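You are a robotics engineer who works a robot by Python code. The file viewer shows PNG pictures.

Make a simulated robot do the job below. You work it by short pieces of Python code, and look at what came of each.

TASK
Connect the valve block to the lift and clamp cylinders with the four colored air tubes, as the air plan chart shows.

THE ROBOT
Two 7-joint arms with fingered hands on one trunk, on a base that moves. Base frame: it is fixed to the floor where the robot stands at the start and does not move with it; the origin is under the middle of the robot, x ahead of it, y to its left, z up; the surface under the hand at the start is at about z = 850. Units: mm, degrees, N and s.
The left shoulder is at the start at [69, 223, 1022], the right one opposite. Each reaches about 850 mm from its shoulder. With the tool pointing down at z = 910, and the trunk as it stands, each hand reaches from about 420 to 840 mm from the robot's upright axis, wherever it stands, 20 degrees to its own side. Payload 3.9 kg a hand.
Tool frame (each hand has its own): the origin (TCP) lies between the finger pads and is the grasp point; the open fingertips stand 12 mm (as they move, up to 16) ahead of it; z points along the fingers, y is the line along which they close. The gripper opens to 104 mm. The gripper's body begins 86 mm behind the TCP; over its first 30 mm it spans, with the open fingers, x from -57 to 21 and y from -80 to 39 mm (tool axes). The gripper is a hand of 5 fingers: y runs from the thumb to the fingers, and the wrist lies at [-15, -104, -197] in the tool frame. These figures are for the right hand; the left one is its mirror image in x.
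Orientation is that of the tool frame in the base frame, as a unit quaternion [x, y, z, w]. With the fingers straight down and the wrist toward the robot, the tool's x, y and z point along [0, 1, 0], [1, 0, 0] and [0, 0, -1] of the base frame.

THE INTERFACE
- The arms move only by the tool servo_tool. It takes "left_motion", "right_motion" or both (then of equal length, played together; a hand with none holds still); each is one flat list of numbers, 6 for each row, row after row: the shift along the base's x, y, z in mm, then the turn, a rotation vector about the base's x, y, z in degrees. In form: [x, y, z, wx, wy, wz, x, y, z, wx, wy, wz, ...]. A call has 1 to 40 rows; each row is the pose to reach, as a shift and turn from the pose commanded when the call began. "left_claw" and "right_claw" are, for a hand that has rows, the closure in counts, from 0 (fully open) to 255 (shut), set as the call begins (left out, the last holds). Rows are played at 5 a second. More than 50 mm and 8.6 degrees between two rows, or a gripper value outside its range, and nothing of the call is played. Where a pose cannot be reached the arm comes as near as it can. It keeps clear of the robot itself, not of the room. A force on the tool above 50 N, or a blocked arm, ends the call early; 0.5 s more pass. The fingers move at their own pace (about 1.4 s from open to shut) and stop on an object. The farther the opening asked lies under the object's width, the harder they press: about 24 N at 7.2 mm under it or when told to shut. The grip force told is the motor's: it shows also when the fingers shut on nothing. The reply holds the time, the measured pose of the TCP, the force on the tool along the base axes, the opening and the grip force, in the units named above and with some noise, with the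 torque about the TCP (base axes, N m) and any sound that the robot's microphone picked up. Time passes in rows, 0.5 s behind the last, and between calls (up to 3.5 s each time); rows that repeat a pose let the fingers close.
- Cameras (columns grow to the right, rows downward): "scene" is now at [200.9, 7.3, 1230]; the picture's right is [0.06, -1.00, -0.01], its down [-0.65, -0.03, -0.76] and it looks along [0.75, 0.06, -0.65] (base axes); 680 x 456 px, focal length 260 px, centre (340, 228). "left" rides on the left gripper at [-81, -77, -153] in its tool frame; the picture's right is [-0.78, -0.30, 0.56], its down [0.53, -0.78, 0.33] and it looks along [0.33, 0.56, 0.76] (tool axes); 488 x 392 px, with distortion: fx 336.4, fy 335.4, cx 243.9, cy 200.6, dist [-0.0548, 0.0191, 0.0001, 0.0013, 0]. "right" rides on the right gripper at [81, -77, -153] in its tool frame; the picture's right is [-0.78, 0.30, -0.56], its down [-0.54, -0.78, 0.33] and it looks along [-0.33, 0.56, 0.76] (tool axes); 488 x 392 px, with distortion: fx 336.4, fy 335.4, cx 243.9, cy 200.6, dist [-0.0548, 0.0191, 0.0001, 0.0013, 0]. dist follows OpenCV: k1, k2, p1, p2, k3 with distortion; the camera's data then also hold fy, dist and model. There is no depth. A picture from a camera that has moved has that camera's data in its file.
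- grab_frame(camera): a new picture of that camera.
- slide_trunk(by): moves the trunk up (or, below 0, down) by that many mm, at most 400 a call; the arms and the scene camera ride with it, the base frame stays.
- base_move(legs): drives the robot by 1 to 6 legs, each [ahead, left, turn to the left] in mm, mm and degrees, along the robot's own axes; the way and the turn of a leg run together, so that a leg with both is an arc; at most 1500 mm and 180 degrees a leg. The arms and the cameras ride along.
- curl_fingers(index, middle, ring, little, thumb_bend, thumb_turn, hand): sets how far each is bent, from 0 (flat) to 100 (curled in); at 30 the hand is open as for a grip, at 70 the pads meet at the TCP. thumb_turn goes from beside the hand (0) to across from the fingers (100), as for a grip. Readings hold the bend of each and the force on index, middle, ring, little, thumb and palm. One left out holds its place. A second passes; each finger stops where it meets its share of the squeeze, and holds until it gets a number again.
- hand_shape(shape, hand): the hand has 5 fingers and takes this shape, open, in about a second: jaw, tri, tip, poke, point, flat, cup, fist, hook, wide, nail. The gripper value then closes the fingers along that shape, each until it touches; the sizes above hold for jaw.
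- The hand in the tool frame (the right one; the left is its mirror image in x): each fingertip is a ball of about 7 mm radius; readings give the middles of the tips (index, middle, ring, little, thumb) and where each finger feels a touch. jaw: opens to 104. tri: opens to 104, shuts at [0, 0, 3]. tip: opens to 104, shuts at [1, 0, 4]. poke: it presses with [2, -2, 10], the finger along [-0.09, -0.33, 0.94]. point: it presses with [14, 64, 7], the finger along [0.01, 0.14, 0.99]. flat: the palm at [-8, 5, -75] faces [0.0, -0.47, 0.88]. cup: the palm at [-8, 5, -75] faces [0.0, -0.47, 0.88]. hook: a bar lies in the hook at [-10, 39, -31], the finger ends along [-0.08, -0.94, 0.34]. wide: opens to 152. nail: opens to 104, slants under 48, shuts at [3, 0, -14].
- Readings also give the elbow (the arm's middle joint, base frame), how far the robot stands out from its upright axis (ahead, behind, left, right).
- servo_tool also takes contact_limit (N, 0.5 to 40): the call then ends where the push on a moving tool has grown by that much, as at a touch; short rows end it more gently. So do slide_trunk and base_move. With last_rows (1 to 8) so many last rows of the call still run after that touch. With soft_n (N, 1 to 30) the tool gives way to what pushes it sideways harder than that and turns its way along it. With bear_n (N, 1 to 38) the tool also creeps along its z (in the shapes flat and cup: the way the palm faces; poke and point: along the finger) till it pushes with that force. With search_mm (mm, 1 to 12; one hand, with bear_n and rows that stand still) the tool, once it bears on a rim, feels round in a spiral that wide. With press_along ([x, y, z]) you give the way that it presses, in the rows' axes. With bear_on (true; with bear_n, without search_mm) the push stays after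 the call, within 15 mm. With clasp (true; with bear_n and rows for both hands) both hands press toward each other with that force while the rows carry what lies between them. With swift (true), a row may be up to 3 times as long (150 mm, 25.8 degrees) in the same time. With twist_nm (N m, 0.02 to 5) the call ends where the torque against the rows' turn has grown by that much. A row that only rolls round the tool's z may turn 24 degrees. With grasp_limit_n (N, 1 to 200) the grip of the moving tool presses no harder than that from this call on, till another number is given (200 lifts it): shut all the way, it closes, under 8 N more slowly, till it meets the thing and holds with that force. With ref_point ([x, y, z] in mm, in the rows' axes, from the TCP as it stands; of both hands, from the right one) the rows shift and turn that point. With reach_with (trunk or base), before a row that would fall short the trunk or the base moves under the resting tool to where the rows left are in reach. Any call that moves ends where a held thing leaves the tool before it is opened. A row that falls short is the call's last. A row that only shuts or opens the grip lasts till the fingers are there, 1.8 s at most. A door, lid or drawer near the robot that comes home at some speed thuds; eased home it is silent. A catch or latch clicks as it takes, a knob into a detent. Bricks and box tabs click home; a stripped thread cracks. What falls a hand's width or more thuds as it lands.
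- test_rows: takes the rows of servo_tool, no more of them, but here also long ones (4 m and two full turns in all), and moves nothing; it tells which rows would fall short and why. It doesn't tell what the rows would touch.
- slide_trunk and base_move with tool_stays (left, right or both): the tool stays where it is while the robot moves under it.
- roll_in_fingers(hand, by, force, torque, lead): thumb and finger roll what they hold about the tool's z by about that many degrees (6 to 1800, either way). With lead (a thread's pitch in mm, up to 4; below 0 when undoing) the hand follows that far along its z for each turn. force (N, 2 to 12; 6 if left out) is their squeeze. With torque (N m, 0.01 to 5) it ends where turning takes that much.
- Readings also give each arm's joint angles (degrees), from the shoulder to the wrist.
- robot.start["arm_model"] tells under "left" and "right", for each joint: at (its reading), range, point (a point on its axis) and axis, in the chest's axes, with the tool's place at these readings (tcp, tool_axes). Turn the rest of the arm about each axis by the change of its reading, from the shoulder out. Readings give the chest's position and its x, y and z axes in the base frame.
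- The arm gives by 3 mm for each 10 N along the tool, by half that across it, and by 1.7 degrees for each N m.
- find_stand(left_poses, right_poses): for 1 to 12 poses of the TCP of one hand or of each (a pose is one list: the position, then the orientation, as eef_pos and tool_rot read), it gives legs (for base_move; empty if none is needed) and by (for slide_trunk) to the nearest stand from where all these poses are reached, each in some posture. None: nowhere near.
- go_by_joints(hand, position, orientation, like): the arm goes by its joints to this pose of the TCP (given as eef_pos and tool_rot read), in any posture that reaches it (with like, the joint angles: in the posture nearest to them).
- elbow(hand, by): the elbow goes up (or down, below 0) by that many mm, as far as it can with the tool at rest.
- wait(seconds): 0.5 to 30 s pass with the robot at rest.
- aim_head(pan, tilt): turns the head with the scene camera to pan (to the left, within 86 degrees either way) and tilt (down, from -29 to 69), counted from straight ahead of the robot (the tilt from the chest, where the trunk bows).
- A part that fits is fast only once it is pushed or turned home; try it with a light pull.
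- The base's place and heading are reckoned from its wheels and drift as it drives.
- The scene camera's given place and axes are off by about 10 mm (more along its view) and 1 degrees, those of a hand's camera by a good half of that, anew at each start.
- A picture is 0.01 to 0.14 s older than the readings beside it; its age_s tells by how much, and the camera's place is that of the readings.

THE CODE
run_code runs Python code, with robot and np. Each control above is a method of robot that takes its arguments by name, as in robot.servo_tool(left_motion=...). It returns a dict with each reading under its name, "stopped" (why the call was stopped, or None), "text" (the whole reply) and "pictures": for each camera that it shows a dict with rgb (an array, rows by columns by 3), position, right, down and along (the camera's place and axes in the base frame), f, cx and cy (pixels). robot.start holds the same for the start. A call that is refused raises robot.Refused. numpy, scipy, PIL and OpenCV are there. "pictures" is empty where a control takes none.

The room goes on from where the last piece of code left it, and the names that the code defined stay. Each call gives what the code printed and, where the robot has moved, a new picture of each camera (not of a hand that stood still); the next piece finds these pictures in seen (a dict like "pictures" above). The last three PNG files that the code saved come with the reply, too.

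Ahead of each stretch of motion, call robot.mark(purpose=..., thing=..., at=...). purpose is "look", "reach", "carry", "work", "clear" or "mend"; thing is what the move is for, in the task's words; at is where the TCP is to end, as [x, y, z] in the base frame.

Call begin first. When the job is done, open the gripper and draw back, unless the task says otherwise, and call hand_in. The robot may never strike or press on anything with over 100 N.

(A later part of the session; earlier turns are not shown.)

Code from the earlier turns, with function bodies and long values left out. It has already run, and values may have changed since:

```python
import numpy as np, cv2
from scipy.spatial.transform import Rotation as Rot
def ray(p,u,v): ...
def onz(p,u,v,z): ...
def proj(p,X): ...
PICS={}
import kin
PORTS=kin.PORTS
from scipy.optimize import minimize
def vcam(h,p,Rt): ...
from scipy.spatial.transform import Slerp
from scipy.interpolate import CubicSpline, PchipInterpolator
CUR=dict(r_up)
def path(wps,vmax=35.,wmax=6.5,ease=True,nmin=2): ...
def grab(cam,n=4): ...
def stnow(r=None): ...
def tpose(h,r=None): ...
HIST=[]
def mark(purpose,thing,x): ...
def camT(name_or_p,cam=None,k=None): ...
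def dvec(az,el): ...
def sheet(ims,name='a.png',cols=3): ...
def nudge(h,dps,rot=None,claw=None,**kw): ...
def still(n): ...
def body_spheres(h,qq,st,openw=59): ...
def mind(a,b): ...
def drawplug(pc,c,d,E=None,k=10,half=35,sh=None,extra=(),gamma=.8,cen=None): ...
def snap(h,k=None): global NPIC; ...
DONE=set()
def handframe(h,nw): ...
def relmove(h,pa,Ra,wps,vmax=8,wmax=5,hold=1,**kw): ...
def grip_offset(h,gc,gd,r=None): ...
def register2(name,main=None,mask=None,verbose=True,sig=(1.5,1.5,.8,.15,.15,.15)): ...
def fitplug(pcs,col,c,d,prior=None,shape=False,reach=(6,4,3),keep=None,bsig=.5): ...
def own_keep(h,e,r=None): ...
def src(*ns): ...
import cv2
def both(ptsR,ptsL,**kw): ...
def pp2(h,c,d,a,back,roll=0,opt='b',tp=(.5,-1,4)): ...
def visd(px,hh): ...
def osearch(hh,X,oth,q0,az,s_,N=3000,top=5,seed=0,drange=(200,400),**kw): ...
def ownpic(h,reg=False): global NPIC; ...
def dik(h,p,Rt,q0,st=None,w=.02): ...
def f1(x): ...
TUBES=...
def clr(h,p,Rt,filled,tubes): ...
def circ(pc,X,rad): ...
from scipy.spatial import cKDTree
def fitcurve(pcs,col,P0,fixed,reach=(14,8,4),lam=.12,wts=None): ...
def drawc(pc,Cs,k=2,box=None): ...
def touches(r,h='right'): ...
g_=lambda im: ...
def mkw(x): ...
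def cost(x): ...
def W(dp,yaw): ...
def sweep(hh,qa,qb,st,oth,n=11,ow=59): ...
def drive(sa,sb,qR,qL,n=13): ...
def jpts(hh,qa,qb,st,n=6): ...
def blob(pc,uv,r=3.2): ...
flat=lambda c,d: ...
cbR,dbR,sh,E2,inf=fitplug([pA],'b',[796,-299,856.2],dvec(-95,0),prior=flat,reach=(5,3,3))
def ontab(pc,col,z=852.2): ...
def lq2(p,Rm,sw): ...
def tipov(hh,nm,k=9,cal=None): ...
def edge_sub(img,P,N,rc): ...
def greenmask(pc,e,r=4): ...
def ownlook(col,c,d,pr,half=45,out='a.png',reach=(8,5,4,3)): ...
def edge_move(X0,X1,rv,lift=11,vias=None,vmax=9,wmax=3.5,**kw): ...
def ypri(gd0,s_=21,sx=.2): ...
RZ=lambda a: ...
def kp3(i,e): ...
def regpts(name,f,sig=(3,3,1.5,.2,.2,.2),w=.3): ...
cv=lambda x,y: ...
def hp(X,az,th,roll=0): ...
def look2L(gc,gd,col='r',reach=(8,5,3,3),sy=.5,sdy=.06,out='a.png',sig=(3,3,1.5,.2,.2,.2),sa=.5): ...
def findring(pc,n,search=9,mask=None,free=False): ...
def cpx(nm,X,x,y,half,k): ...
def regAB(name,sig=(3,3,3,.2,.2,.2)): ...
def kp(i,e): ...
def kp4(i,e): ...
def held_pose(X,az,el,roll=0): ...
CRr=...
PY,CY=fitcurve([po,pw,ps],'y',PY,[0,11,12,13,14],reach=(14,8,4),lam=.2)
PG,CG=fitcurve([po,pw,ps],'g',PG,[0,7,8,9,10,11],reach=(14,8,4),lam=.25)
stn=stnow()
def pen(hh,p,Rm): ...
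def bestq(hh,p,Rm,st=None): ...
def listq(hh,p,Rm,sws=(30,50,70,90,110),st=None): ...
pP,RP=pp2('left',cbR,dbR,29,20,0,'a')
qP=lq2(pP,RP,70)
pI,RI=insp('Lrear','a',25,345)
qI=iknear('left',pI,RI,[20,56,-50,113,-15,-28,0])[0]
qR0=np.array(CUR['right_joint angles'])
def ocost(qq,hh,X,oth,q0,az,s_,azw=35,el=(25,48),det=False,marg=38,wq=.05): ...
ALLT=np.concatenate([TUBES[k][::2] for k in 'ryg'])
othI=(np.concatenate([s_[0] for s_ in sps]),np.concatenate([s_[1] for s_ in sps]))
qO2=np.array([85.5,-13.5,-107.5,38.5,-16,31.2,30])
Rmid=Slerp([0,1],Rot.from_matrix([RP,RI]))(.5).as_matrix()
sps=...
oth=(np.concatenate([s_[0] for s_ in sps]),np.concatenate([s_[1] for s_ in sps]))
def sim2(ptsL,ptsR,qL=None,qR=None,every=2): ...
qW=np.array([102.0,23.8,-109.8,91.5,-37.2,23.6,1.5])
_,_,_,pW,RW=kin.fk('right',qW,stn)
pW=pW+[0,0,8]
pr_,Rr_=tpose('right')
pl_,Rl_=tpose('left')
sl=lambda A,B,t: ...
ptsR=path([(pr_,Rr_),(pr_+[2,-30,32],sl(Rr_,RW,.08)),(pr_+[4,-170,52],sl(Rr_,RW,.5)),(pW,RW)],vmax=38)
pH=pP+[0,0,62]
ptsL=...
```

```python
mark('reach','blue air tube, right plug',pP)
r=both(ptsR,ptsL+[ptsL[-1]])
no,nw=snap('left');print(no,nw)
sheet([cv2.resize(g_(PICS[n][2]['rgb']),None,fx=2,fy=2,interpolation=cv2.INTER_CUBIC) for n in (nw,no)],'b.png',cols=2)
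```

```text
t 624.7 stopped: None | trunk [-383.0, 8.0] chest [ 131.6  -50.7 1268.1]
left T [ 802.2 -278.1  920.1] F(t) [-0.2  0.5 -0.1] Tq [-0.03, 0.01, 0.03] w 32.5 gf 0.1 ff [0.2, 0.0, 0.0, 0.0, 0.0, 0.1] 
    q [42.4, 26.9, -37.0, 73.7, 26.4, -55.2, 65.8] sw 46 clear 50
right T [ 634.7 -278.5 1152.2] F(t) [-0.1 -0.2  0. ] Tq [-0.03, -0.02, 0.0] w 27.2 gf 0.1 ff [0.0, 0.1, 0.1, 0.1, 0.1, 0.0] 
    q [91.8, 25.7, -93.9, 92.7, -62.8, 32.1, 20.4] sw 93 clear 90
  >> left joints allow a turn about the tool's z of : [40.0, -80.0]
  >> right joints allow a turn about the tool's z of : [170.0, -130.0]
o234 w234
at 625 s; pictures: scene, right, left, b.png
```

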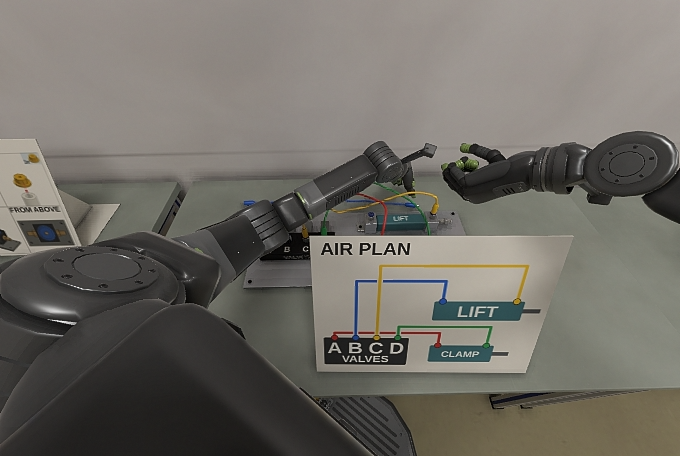

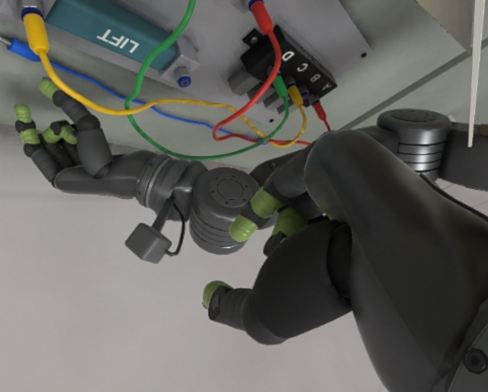

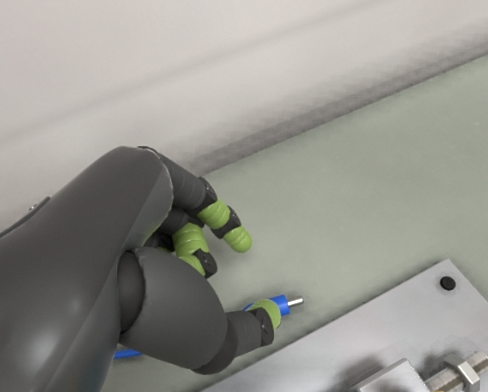

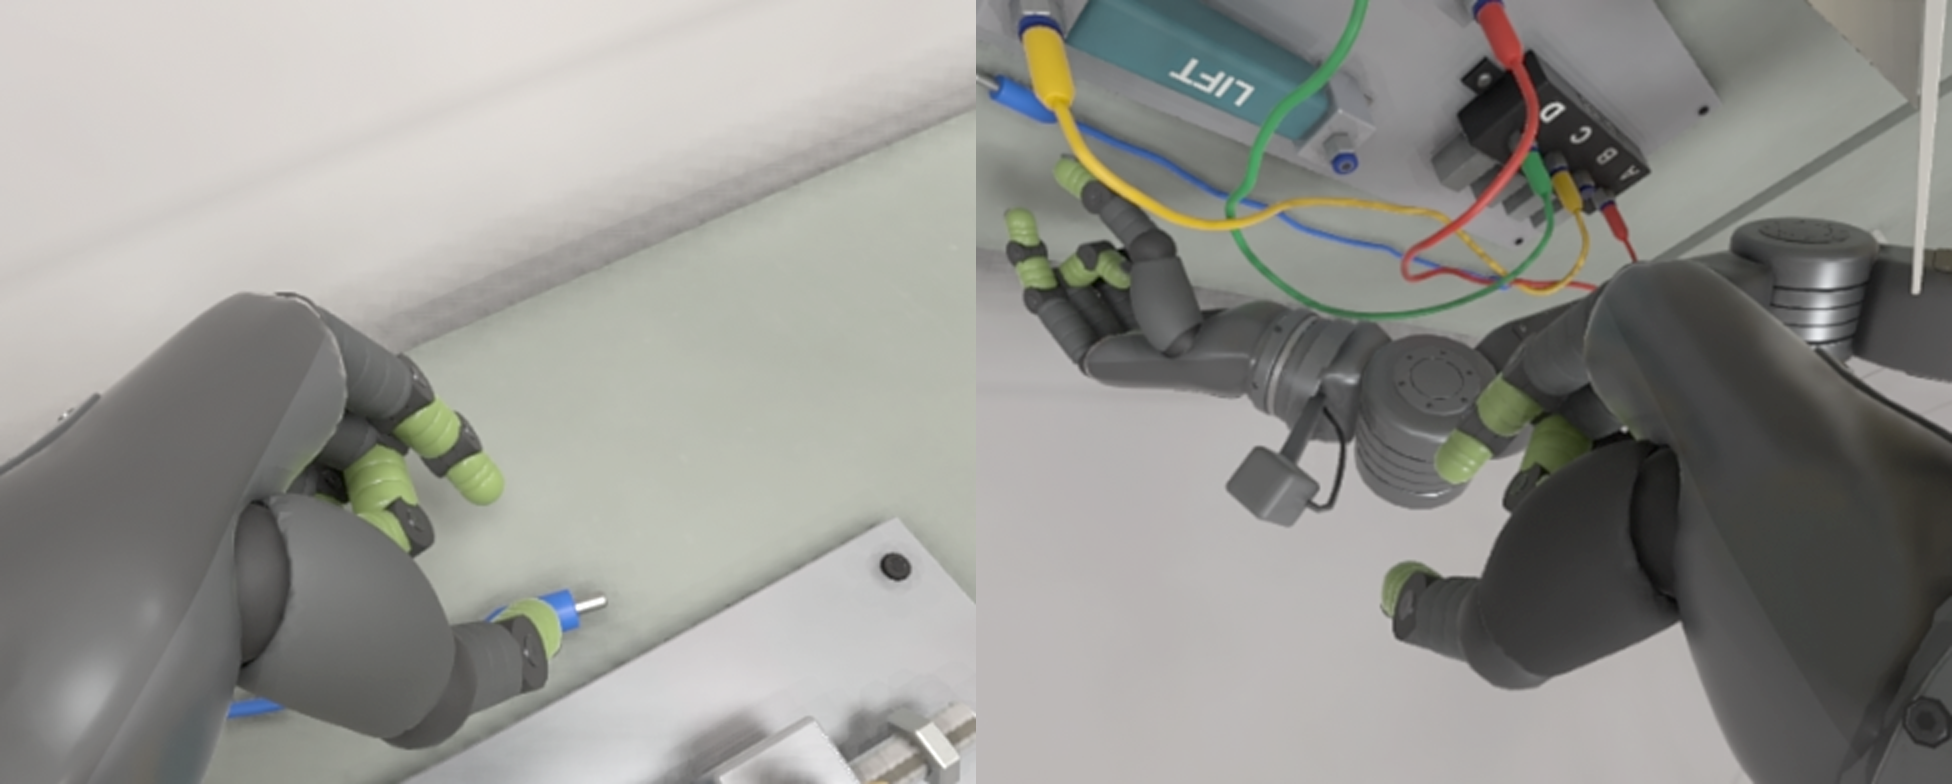

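```python
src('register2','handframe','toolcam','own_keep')
register2(no)
po=camT(no);pw=camT(nw)
c,d,sh,E,inf=fitplug([po,pw],'b',cbR,dbR,prior=flat,reach=(8,5,4),keep=lambda i,e:greenmask([po,pw][i],e,1))
print(c,d,np.degrees(np.arctan2(d[1],d[0])),inf)
c1,d1,sh,E1,inf=fitplug([pw],'b',c,d,prior=lambda c_,d_:flat(c_,d_)+[(d_[0]-d[0])/.05],reach=(5,4),keep=lambda i,e:greenmask(pw,e,1));print(c1,d1,inf)
ps=grab('scene',6);psT=camT(ps,'scene')
cols={'r':(255,255,255),'y':(0,0,255),'g':(255,0,255)}
sheet([drawplug(po,c,d,E[0],k=10,half=30),drawplug(pw,c,d,E[1],k=10,half=30)],'a.png')
sheet([drawc(po,[(CRr,cols['r']),(CY,cols['y']),(CG,cols['g'])],k=3,box=(0,0,360,200)),drawc(psT,[(CRr,cols['r']),(CY,cols['y']),(CG,cols['g'])],k=5,box=(240,150,460,260))],'b.png',cols=1)
```

```text
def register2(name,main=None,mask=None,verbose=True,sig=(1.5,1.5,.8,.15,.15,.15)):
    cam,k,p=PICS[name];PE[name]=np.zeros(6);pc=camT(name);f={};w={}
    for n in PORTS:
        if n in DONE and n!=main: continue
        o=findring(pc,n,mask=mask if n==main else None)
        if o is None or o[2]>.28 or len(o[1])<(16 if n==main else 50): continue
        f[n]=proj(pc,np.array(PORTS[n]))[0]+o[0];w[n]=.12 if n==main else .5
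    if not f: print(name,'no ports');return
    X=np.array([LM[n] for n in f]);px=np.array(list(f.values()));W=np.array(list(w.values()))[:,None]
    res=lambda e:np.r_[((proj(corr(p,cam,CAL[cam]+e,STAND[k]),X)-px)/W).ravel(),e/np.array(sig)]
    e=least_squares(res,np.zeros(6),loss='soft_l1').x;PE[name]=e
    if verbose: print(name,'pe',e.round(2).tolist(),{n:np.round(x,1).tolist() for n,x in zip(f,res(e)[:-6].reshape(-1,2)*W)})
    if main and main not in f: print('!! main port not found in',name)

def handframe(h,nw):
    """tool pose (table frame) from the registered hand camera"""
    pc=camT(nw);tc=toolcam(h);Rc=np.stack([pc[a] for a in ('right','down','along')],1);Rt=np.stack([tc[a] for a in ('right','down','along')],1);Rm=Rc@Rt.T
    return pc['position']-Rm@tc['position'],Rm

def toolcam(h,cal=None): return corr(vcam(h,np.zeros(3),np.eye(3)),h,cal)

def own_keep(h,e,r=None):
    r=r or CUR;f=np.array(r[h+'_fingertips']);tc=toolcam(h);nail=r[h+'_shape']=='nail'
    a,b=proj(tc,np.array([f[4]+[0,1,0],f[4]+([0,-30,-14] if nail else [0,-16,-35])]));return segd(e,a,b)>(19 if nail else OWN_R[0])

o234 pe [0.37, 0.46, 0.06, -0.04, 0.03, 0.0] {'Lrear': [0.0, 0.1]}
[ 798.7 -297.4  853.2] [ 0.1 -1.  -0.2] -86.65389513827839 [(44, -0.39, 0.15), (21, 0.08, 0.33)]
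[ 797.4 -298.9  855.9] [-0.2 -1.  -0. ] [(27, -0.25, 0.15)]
at 625 s; pictures: a.png, b.png
```

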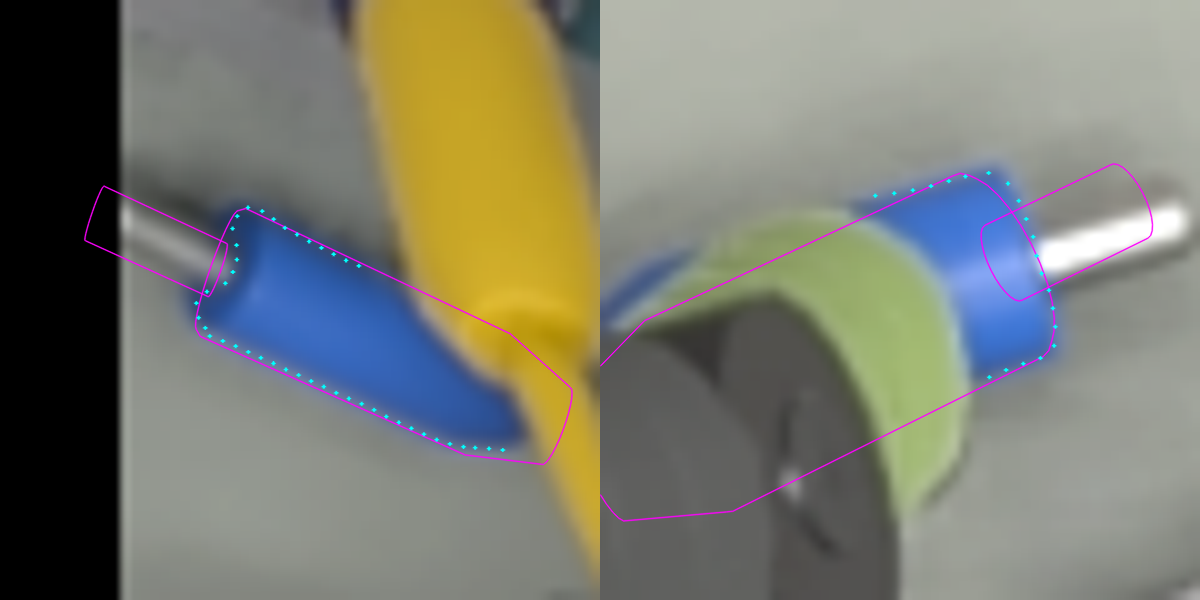

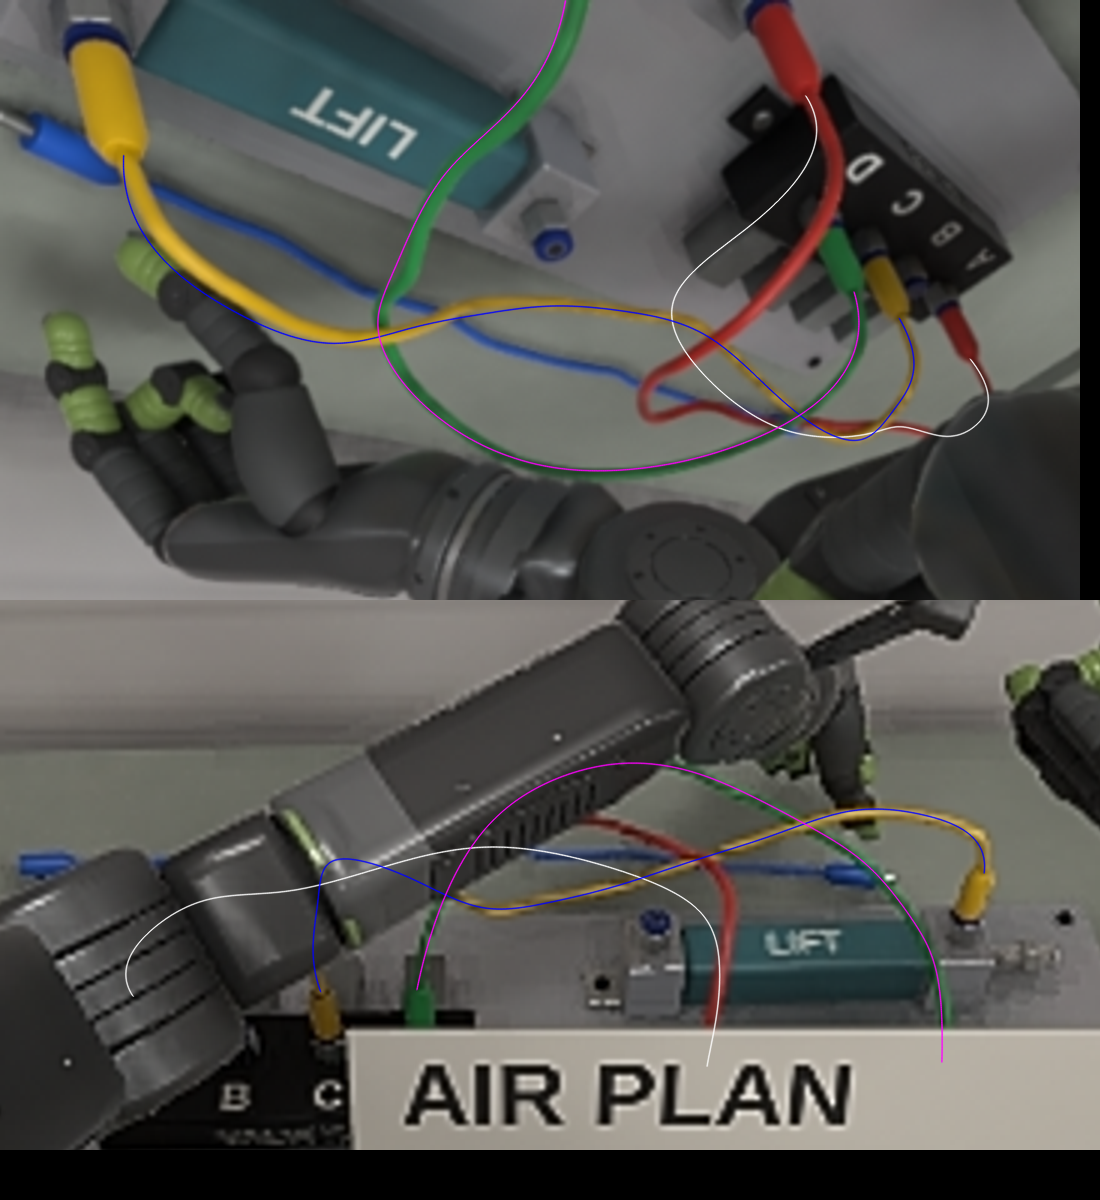

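```python
def polyd(P,n=400):
    P=np.array(P,float);s_=np.r_[0,np.cumsum(np.linalg.norm(np.diff(P,axis=0),axis=1))];return CubicSpline(s_,P)(np.linspace(0,s_[-1],n))
ob=polyd(np.array([(808,95),(835,170),(800,260),(740,320),(660,375),(645,410),(700,410),(790,425),(880,428),(930,432)])/3-.33)
sc=np.array([(712,420),(722,360),(730,310),(705,262),(650,232),(585,218)])/5+[240,150]-.4
for s_ in sc:
    rr=ray(psT,*s_);rr=rr[1] if isinstance(rr,tuple) else rr
    t=np.linspace(250,520,271);X=psT['position']+t[:,None]*rr/np.linalg.norm(rr);dd,j=cKDTree(ob).query(proj(po,X))
    loc=[i for i in range(1,len(t)-1) if dd[i]<=dd[i-1] and dd[i]<dd[i+1] and dd[i]<4];print(s_,[(X[i].round().tolist(),int(j[i])) for i in loc])
print(CRr[::24].round().tolist())
```

```text
[382.  233.6] []
[384.  221.6] []
[385.6 211.6] []
[380.6 202. ] []
[369.6 196. ] []
[356.6 193.2] []
[[643.0, 121.0, 940.0], [642.0, 120.0, 958.0], [644.0, 115.0, 971.0], [649.0, 106.0, 980.0], [655.0, 95.0, 987.0], [661.0, 81.0, 990.0], [667.0, 64.0, 988.0], [670.0, 43.0, 986.0], [672.0, 20.0, 990.0], [675.0, -6.0, 997.0], [683.0, -34.0, 1000.0], [689.0, -66.0, 997.0], [688.0, -99.0, 990.0], [681.0, -130.0, 984.0], [670.0, -152.0, 980.0], [653.0, -164.0, 979.0], [632.0, -166.0, 980.0], [613.0, -165.0, 979.0], [599.0, -162.0, 973.0], [592.0, -160.0, 963.0]]
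at 625 s; pictures: none, as the robot has not moved
```

```python
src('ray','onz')
print(psT['position'])
for s_ in sc:
    X=np.array([onz(psT,*s_,z) for z in np.arange(930,1080,.5)]);dd,j=cKDTree(ob).query(proj(po,X))
    loc=[i for i in range(1,len(X)-1) if dd[i]<=dd[i-1] and dd[i]<dd[i+1] and dd[i]<4];print(s_,[(X[i].round().tolist(),int(j[i])) for i in loc])
```

```text
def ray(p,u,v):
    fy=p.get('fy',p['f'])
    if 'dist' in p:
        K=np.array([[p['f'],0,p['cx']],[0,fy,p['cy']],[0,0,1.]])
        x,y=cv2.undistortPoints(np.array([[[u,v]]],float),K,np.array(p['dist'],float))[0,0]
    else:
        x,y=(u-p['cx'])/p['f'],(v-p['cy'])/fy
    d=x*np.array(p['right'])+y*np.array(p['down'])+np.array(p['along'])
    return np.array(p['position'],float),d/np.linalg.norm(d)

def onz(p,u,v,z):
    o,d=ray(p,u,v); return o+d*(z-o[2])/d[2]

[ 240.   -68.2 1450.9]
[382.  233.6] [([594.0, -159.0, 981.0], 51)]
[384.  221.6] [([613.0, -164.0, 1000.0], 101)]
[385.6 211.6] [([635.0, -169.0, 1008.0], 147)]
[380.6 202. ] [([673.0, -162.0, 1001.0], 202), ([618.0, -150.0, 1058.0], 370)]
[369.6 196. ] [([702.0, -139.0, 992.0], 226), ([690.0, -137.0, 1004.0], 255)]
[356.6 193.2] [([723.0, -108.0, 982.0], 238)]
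at 625 s; pictures: none, as the robot has not moved
```

```python
P0r=np.array([[643,121,940],[644,115,971],[655,95,987],[667,64,988],[678,20,982],[695,-25,972],[715,-70,975],[723,-108,982],[702,-139,992],[673,-162,1001],[635,-169,1008],[605,-162,994],[591,-160,965],[589.6,-160.2,950]],float)
Pr2,CRr=fitcurve([po,psT],'r',P0r,[0,1,2,3,13],reach=(8,5,4));print(Pr2.round().tolist());TUBES['r']=CRr[::8]
cbR=np.array([797.8,-298.0,855.9]);dbR=dvec(-97.5,-1)
pP,RP=pp2('left',cbR,dbR,30,20,0,'a');print(pP)
f=np.array(CUR['left_fingertips']);print('tips at pick',pP+RP@f[0],pP+RP@f[4])
p_,R_=tpose('left')
r=relmove('left',p_,R_,[(pP+[0,0,24],RP)],vmax=9,wmax=2,hold=1)
no,nw=snap('left');register2(no);po=camT(no);pw=camT(nw)
c1,d1,sh,E1,inf=fitplug([pw],'b',cbR,dbR,prior=flat,reach=(6,4,3),keep=lambda i,e:greenmask(pw,e,1)&own_keep('left',e));print(c1,d1,np.degrees(np.arctan2(d1[1],d1[0])),inf)
p_h,R_h=handframe('left',nw);print('hand',p_h,'read',tpose('left')[0])
sheet([drawplug(po,c1,d1,None,k=8,half=45,extra=[(circ(po,p_h+R_h@f[j],7),(255,255,0)) for j in (0,4)]),drawplug(pw,c1,d1,E1[0],k=8,half=45,extra=[(circ(pw,p_h+R_h@f[j],7),(255,255,0)) for j in (0,4)])],'a.png')
```

```text
[[643.0, 121.0, 940.0], [644.0, 115.0, 971.0], [655.0, 95.0, 987.0], [667.0, 64.0, 988.0], [684.0, 24.0, 980.0], [710.0, -21.0, 973.0], [718.0, -67.0, 968.0], [718.0, -110.0, 983.0], [691.0, -149.0, 994.0], [650.0, -168.0, 1008.0], [609.0, -164.0, 998.0], [590.0, -159.0, 971.0], [585.0, -168.0, 924.0], [590.0, -160.0, 950.0]]
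[ 801.7 -275.9  859.1]
tips at pick [ 824.6 -280.7  855.4] [ 779.  -274.3  856.6]
t 626.3 stopped: None | trunk [-383.0, 8.0] chest [ 131.5  -50.7 1268.1]
left T [ 802.8 -273.1  883.8] F(t) [0.2 0.1 0.5] Tq [-0.03, 0.05, 0.02] w 32.5 gf 0.1 ff [0.1, 0.0, 0.0, 0.1, 0.0, 0.1] 
    q [39.6, 26.2, -36.9, 69.8, 26.0, -48.4, 64.4] sw 46 clear 52
  >> left joints allow a turn about the tool's z of : [30.0, -80.0]
o235 pe [0.44, 0.46, 0.07, -0.04, 0.03, 0.0] {'Lrear': [0.1, 0.1]}
[ 797.8 -298.3  855.9] [-0.2 -1.  -0. ] -99.4965204729749 [(51, -0.22, 0.05)]
hand [ 804.4 -273.5  884.1] read [ 802.8 -273.1  883.8]
at 626 s; pictures: scene, left, a.png
```

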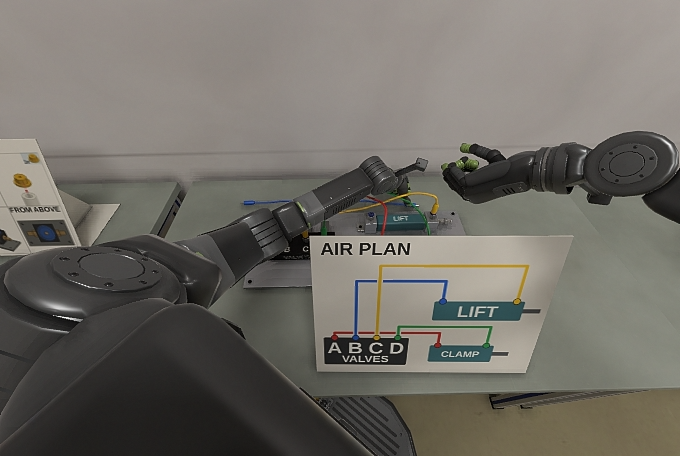

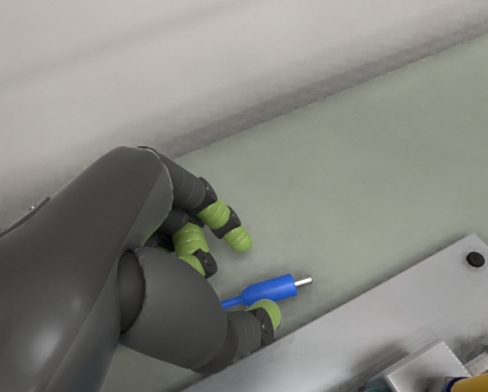

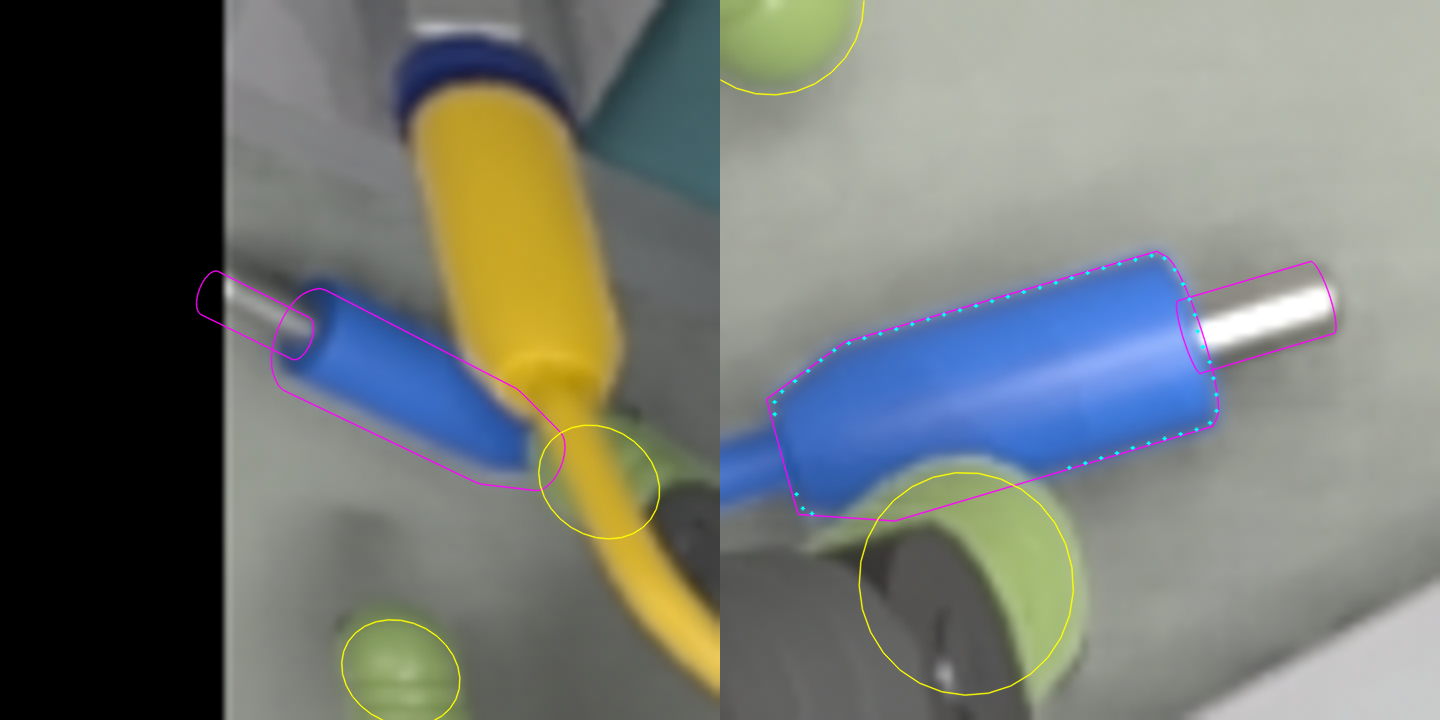

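```python
cbR,dbR=c1.copy(),d1.copy()
off=p_h-tpose('left')[0];print('off',off)
pP,RP=pp2('left',cbR,dbR,30,19.5,2.5,'a')
fc=np.array([[0.3,14,4.3],[0.1,-15,3.0]]);print(pP,'tips',pP+RP@fc[0],pP+RP@fc[1])
p_,R_=tpose('left');tg=pP-off*[1,1,0]
r=relmove('left',p_,R_,[(tg+[0,0,14],RP),(tg+[0,0,4.5],RP)],vmax=7,wmax=2,hold=0,claw=197)
r=nudge('left',[[0,0,-z] for z in (1.5,3,4.5,6,7,8)],contact_limit=2.0)
print(r['left_fingertips'],touches(r,'left'))
nl=ownpic('left');pw=camT(nl);f=np.array(CUR['left_fingertips']);p_h,R_h=handframe('left',nl)
c1,d1,sh,E1,inf=fitplug([pw],'b',cbR,dbR,prior=flat,reach=(6,4,3),keep=lambda i,e:greenmask(pw,e,1)&own_keep('left',e));print(c1,d1,np.degrees(np.arctan2(d1[1],d1[0])),inf)
gc,gd=(c1-p_h)@R_h,d1@R_h;print('in hand',gc,gd.round(3).tolist(),'tips',p_h+R_h@f[0],p_h+R_h@f[4]);grip_offset('left',gc,gd)
sheet([drawplug(pw,c1,d1,E1[0],k=10,half=45,extra=[(circ(pw,p_h+R_h@f[j],7),(255,255,0)) for j in (0,4)])],'a.png')
```

```text
off [ 1.6 -0.4  0.3]
[ 802.3 -276.8  859.2] tips [ 815.9 -281.   855.9] [ 787.4 -275.7  855.9]
t 628.3 stopped: None | trunk [-383.0, 8.0] chest [ 130.5  -50.8 1269.1]
left T [ 801.8 -276.5  864.1] F(t) [ 1.5 -0.   2.8] Tq [-0.01, 0.03, -0.01] w 24.1 gf 0.1 ff [0.0, 0.1, 0.0, 0.1, 3.0, 0.0] 
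    q [38.1, 25.2, -37.4, 67.4, 24.2, -43.1, 63.2] sw 46 clear 51
  >> left_touch : [None, None, None, None, [5.0, -19.8, 12.1]]
  >> left joints allow a turn about the tool's z of : [20.0, -80.0]
t 629.4 stopped: stopped in row 3 (left hand): the force on the tool changed by as much as was asked; the commanded pose now lies on the row's line, as far along as the tool got | trunk [-383.0, 8.0] chest [ 130.8  -51.1 1269. ]
left T [ 801.9 -276.3  863.1] F(t) [ 0.6 -0.2  2.9] Tq [0.03, 0.04, 0.03] w 25.3 gf 0.0 ff [0.0, 0.0, 0.0, 0.0, 2.5, 0.1] 
    q [38.3, 25.2, -37.4, 67.3, 24.4, -43.1, 63.1] sw 46 clear 50
  >> left_touch : [None, None, None, None, [6.0, -22.5, 12.1]]
  >> left joints allow a turn about the tool's z of : [20.0, -80.0]
  >> stopped in row 3 (left hand) : the force on the tool changed by as much as was asked; the commanded pose now lies on the row's line, as far along as the tool got
[[0.2, 18.9, 3.6], [9.6, -3.8, -46.6], [25.3, -7.0, -56.4], [36.0, -8.3, -62.4], [0.2, -22.3, 2.6]] [[None, None, None, None, [6.0, -22.5, 12.1]]]
[ 799.8 -298.7  855.9] [-0.2 -1.  -0. ] -99.04621263730192 [(66, -0.31, 0.07)]
in hand [-14.6  -1.8  17.2] [-0.856, 0.004, 0.517] tips [ 823.3 -282.7  861.1] [ 782.7 -275.5  860.4]
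outward of index 4.0, of thumb 4.9; pinch 20.0 behind the front
at 629 s; pictures: scene, left, a.png
```

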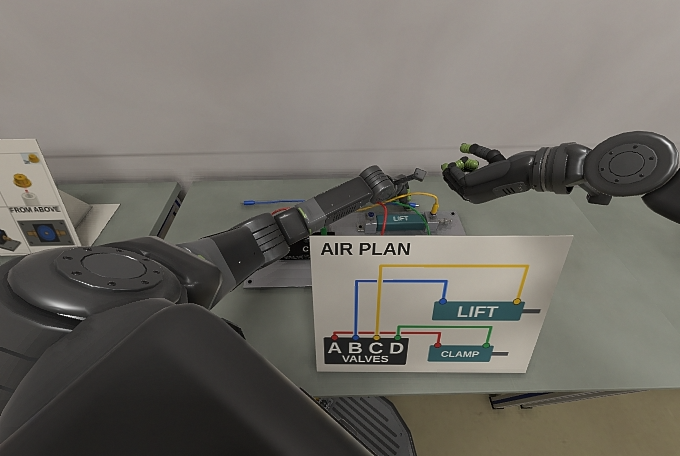

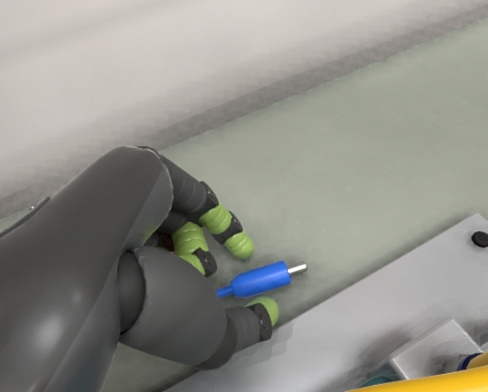

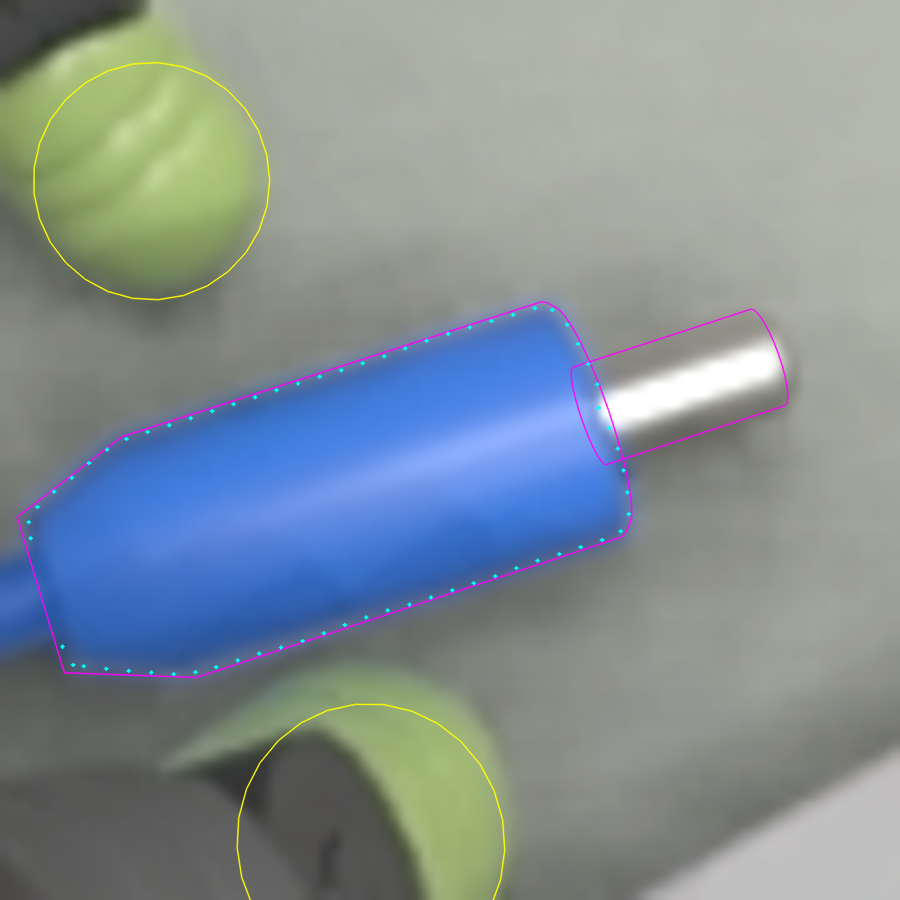

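```python
k_=0
for r_ in HIST:
    t_=r_.get('left_touch')
    if not t_: continue
    f=np.array(r_['left_fingertips']);o=[]
    for j in (0,4):
        if t_[j] is not None and t_[j][2]>7.5:
            v=np.array(t_[j])-f[j];o.append((j,v.round(1).tolist(),round(float(np.linalg.norm(v)),1),f[j].tolist(),r_['left_finger forces'][j]))
    if o and r_['left_shape']=='tip': print(r_['time_s'],r_['left_gripper_width'],o)
```

```text
568.0 19.4 [(0, [-2.5, 2.7, 7.6], 8.4, [0.4, 15.4, 4.3], 0.8)]
576.5 18.5 [(0, [-3.3, 0.8, 7.9], 8.6, [-0.6, 15.8, 4.0], 0.4)]
628.3 24.1 [(4, [4.4, -1.7, 8.8], 10.0, [0.6, -18.1, 3.3], 3.0)]
629.4 25.3 [(4, [5.8, -0.2, 9.5], 11.1, [0.2, -22.3, 2.6], 2.5)]
at 629 s; pictures: none, as the robot has not moved
```

```python
rv=-2.0*dbR
r=nudge('left',[[-.3,0,.8]]*3,[rv*.5,rv,rv],claw=209)
print(r['left_fingertips'],touches(r,'left'))
r=nudge('left',[[0,0,-z] for z in (1,2,3,4,5,6)],contact_limit=3.0)
print(r['left_fingertips'],touches(r,'left'))
def flatlook(c,d,col='b',half=45):
    nl=ownpic('left');pw=camT(nl);f=np.array(CUR['left_fingertips']);p_h,R_h=handframe('left',nl)
    c1,d1,sh,E1,inf=fitplug([pw],col,c,d,prior=flat,reach=(6,4,3),keep=lambda i,e:greenmask(pw,e,1)&own_keep('left',e));print(c1,d1,np.degrees(np.arctan2(d1[1],d1[0])),inf)
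    gc,gd=(c1-p_h)@R_h,d1@R_h;print('in hand',gc,gd.round(3).tolist(),'tips',p_h+R_h@f[0],p_h+R_h@f[4]);grip_offset('left',gc,gd)
    sheet([drawplug(pw,c1,d1,E1[0],k=10,half=half,extra=[(circ(pw,p_h+R_h@f[j],7),(255,255,0)) for j in (0,4)])],'a.png');return c1,d1,gc,gd
c1,d1,gc,gd=flatlook(c1,d1)
```

```text
t 630.5 stopped: None | trunk [-383.0, 8.0] chest [ 130.8  -51.1 1269.1]
left T [ 801.5 -276.8  864.7] F(t) [-0.4  0.5  1.1] Tq [0.01, 0.01, -0.01] w 16.6 gf 0.1 ff [0.1, 0.0, 0.1, 0.0, 1.1, 0.0] 
    q [39.0, 25.0, -37.5, 66.4, 26.4, -43.9, 62.1] sw 46 clear 48
  >> left_touch : [None, None, None, None, [5.9, -20.9, 11.8]]
  >> left joints allow a turn about the tool's z of : [20.0, -80.0]
[[0.3, 18.7, 5.3], [7.5, -4.1, -47.2], [25.3, -7.0, -56.4], [36.0, -8.3, -62.4], [-0.4, -19.1, 3.2]] [[None, None, None, None, [5.9, -20.9, 11.8]]]
t 631.8 stopped: stopped in row 4 (left hand): the force on the tool changed by as much as was asked; the commanded pose now lies on the row's line, as far along as the tool got | trunk [-383.0, 8.0] chest [ 130.6  -51.1 1269. ]
left T [ 801.3 -276.5  864.6] F(t) [-0.6 -0.5  2.7] Tq [-0.02, 0.07, -0.01] w 16.6 gf 0.1 ff [0.0, 0.0, 0.1, 0.0, 2.2, 0.0] 
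    q [38.9, 25.0, -37.4, 66.4, 26.5, -43.9, 62.0] sw 46 clear 49
  >> left_touch : [None, None, None, None, [5.2, -18.8, 11.6]]
  >> left joints allow a turn about the tool's z of : [20.0, -80.0]
  >> stopped in row 4 (left hand) : the force on the tool changed by as much as was asked; the commanded pose now lies on the row's line, as far along as the tool got
[[-0.4, 16.3, 3.5], [7.5, -4.1, -47.2], [25.3, -7.6, -54.7], [36.0, -8.3, -62.4], [-0.6, -16.6, 2.1]] [[None, None, None, None, [5.2, -18.8, 11.6]]]
[ 798.8 -298.4  855.9] [-0.2 -1.  -0. ] -100.87406323413357 [(54, -0.24, 0.06)]
in hand [-14.9  -0.2  17.7] [-0.854, -0.029, 0.52] tips [ 818.1 -281.6  861.2] [ 785.7 -275.8  862.1]
outward of index 4.6, of thumb 5.9; pinch 20.0 behind the front
at 632 s; pictures: scene, left, a.png
```

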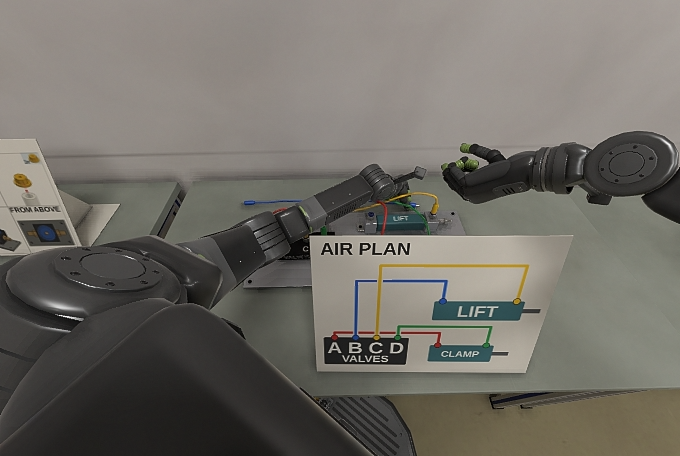

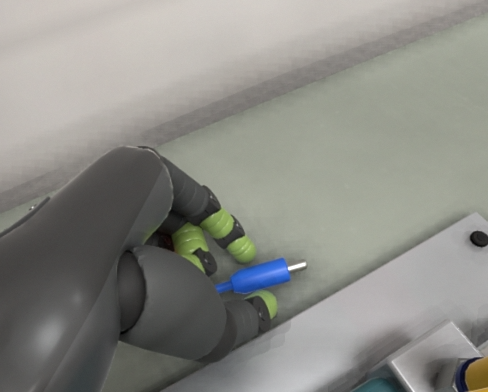

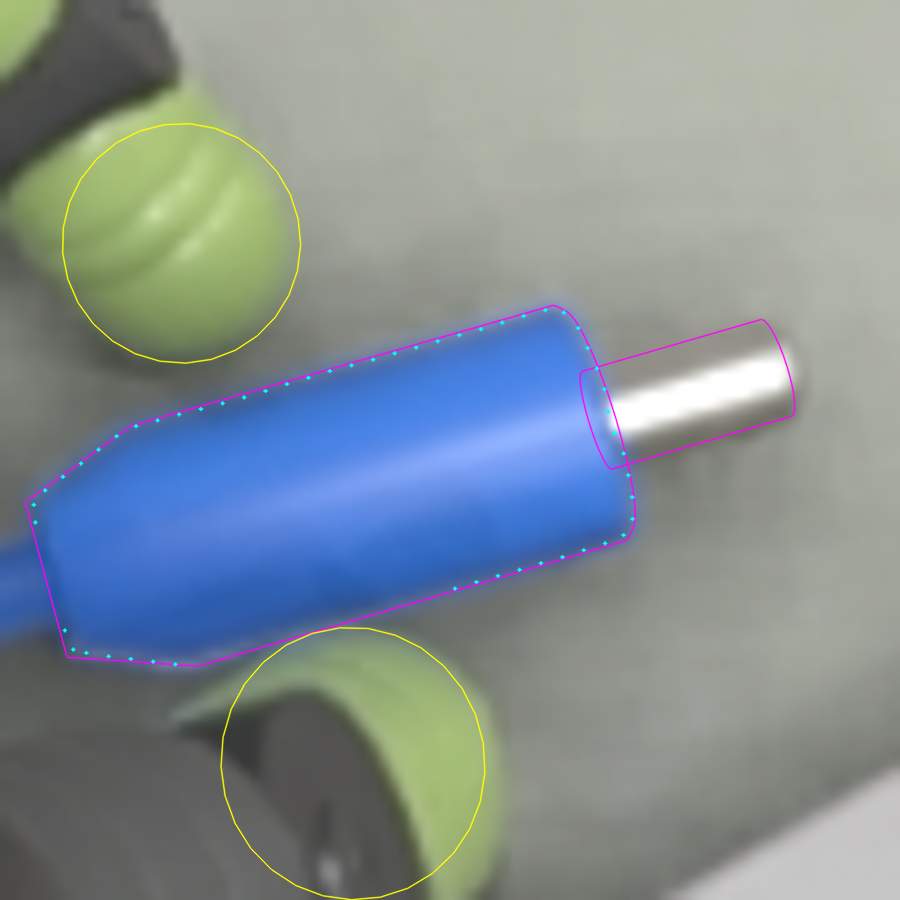

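```python
p_,R_=tpose('left');f=np.array(CUR['left_fingertips']);piv=p_+R_@np.array([5.2,-18.8,11.6])
rv=-4.0*dbR;dR=Rot.from_rotvec(np.radians(rv)).as_matrix();dp=piv+dR@(p_-piv)-p_;print(dp)
r=nudge('left',[dp*.5,dp,dp],[rv*.5,rv,rv])
print(r['left_fingertips'],touches(r,'left'))
r=nudge('left',still(4),bear_n=4,press_along=[0,0,-1])
print(r['left_fingertips'],touches(r,'left'))
```

```text
[ 0.8 -0.1 -1.3]
t 632.9 stopped: None | trunk [-383.0, 8.0] chest [ 130.6  -50.9 1269.1]
left T [ 801.9 -276.9  862.8] F(t) [1.5 0.7 4.3] Tq [0.04, -0.06, 0.05] w 18.3 gf 0.1 ff [3.9, 0.0, 0.1, 0.0, 0.0, 0.0] 
    q [41.0, 24.8, -37.4, 63.7, 31.9, -46.2, 59.1] sw 46 clear 44
  >> left_touch : [[4.9, 16.5, 10.7], None, None, None, None]
  >> left joints allow a turn about the tool's z of : [20.0, -70.0]
[[-1.2, 16.6, 4.2], [7.5, -4.1, -47.2], [25.3, -7.6, -54.7], [36.0, -8.3, -62.4], [-0.6, -16.6, 2.1]] [[[4.9, 16.5, 10.7], None, None, None, None]]
t 633.9 stopped: None | trunk [-383.0, 8.0] chest [ 130.2  -50.7 1269.1]
left T [ 802.1 -277.   862.7] F(t) [0.9 0.3 3.8] Tq [0.04, -0.07, 0.04] w 19.0 gf 0.1 ff [4.7, 0.0, 0.0, 0.0, 0.0, 0.1] 
    q [41.0, 24.7, -37.4, 63.5, 31.9, -46.1, 59.0] sw 46 clear 44
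  >> left_mean force : [0.56, 0.19, 4.14]
  >> left_touch : [[4.1, 16.6, 10.2], None, None, None, None]
  >> right_mean force : [0.26, 0.11, 0.03]
  >> left joints allow a turn about the tool's z of : [20.0, -70.0]
[[-0.2, 16.6, 4.5], [7.5, -4.1, -47.2], [25.3, -7.6, -54.7], [36.0, -8.3, -62.4], [-0.6, -16.6, 2.1]] [[[4.1, 16.6, 10.2], None, None, None, None]]
at 634 s; pictures: scene, left
```

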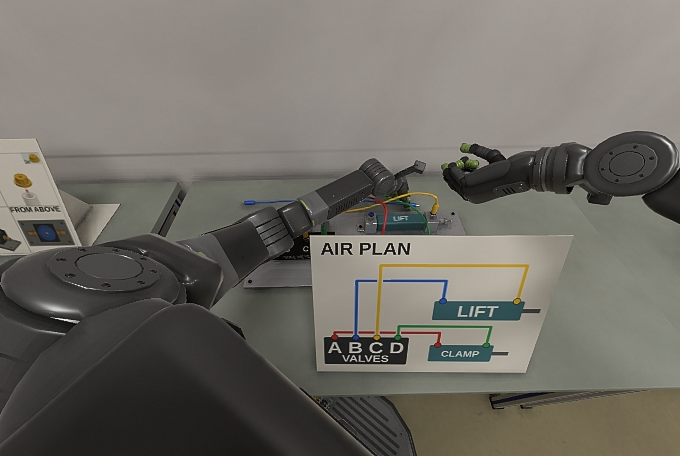

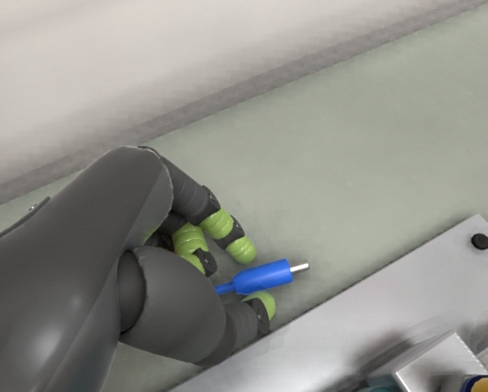

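```python
r=nudge('left',still(8),claw=255,grasp_limit_n=7,bear_n=3,press_along=[0,0,-1])
print(r['left_fingertips'],touches(r,'left'))
c1,d1,gc,gd=flatlook(c1,d1)
```

```text
t 636.3 stopped: None | trunk [-383.0, 8.0] chest [ 130.5  -51.  1269.1]
left T [ 802.7 -276.2  862.3] F(t) [-0.1  0.1  3.7] Tq [0.03, 0.02, -0.01] w 9.5 gf 7.5 ff [7.5, 0.0, 0.0, 0.0, 6.4, 0.0] 
    q [41.0, 24.7, -37.4, 63.5, 32.1, -46.2, 59.0] sw 46 clear 44
  >> left_mean force : [0.57, 0.4, 2.81]
  >> left_touch : [[-0.7, 6.1, 6.1], None, None, None, [0.4, -7.9, 4.2]]
  >> right_mean force : [0.12, 0.08, -0.17]
  >> left joints allow a turn about the tool's z of : [20.0, -70.0]
[[-0.7, 9.4, 4.3], [7.9, -2.0, -59.0], [24.7, -4.4, -65.7], [37.2, -5.7, -71.1], [0.0, -13.2, 3.5]] [[[-0.7, 6.1, 6.1], None, None, None, [0.4, -7.9, 4.2]]]
[ 798.2 -300.6  855.9] [-0.2 -1.  -0. ] -100.70129127291986 [(47, -0.23, 0.05)]
in hand [-16.1  -0.8  18.3] [-0.852, -0.024, 0.523] tips [ 811.7 -282.2  859.7] [ 789.6 -277.6  861.3]
outward of index 3.9, of thumb 4.2; pinch 20.9 behind the front
at 636 s; pictures: scene, left, a.png
```

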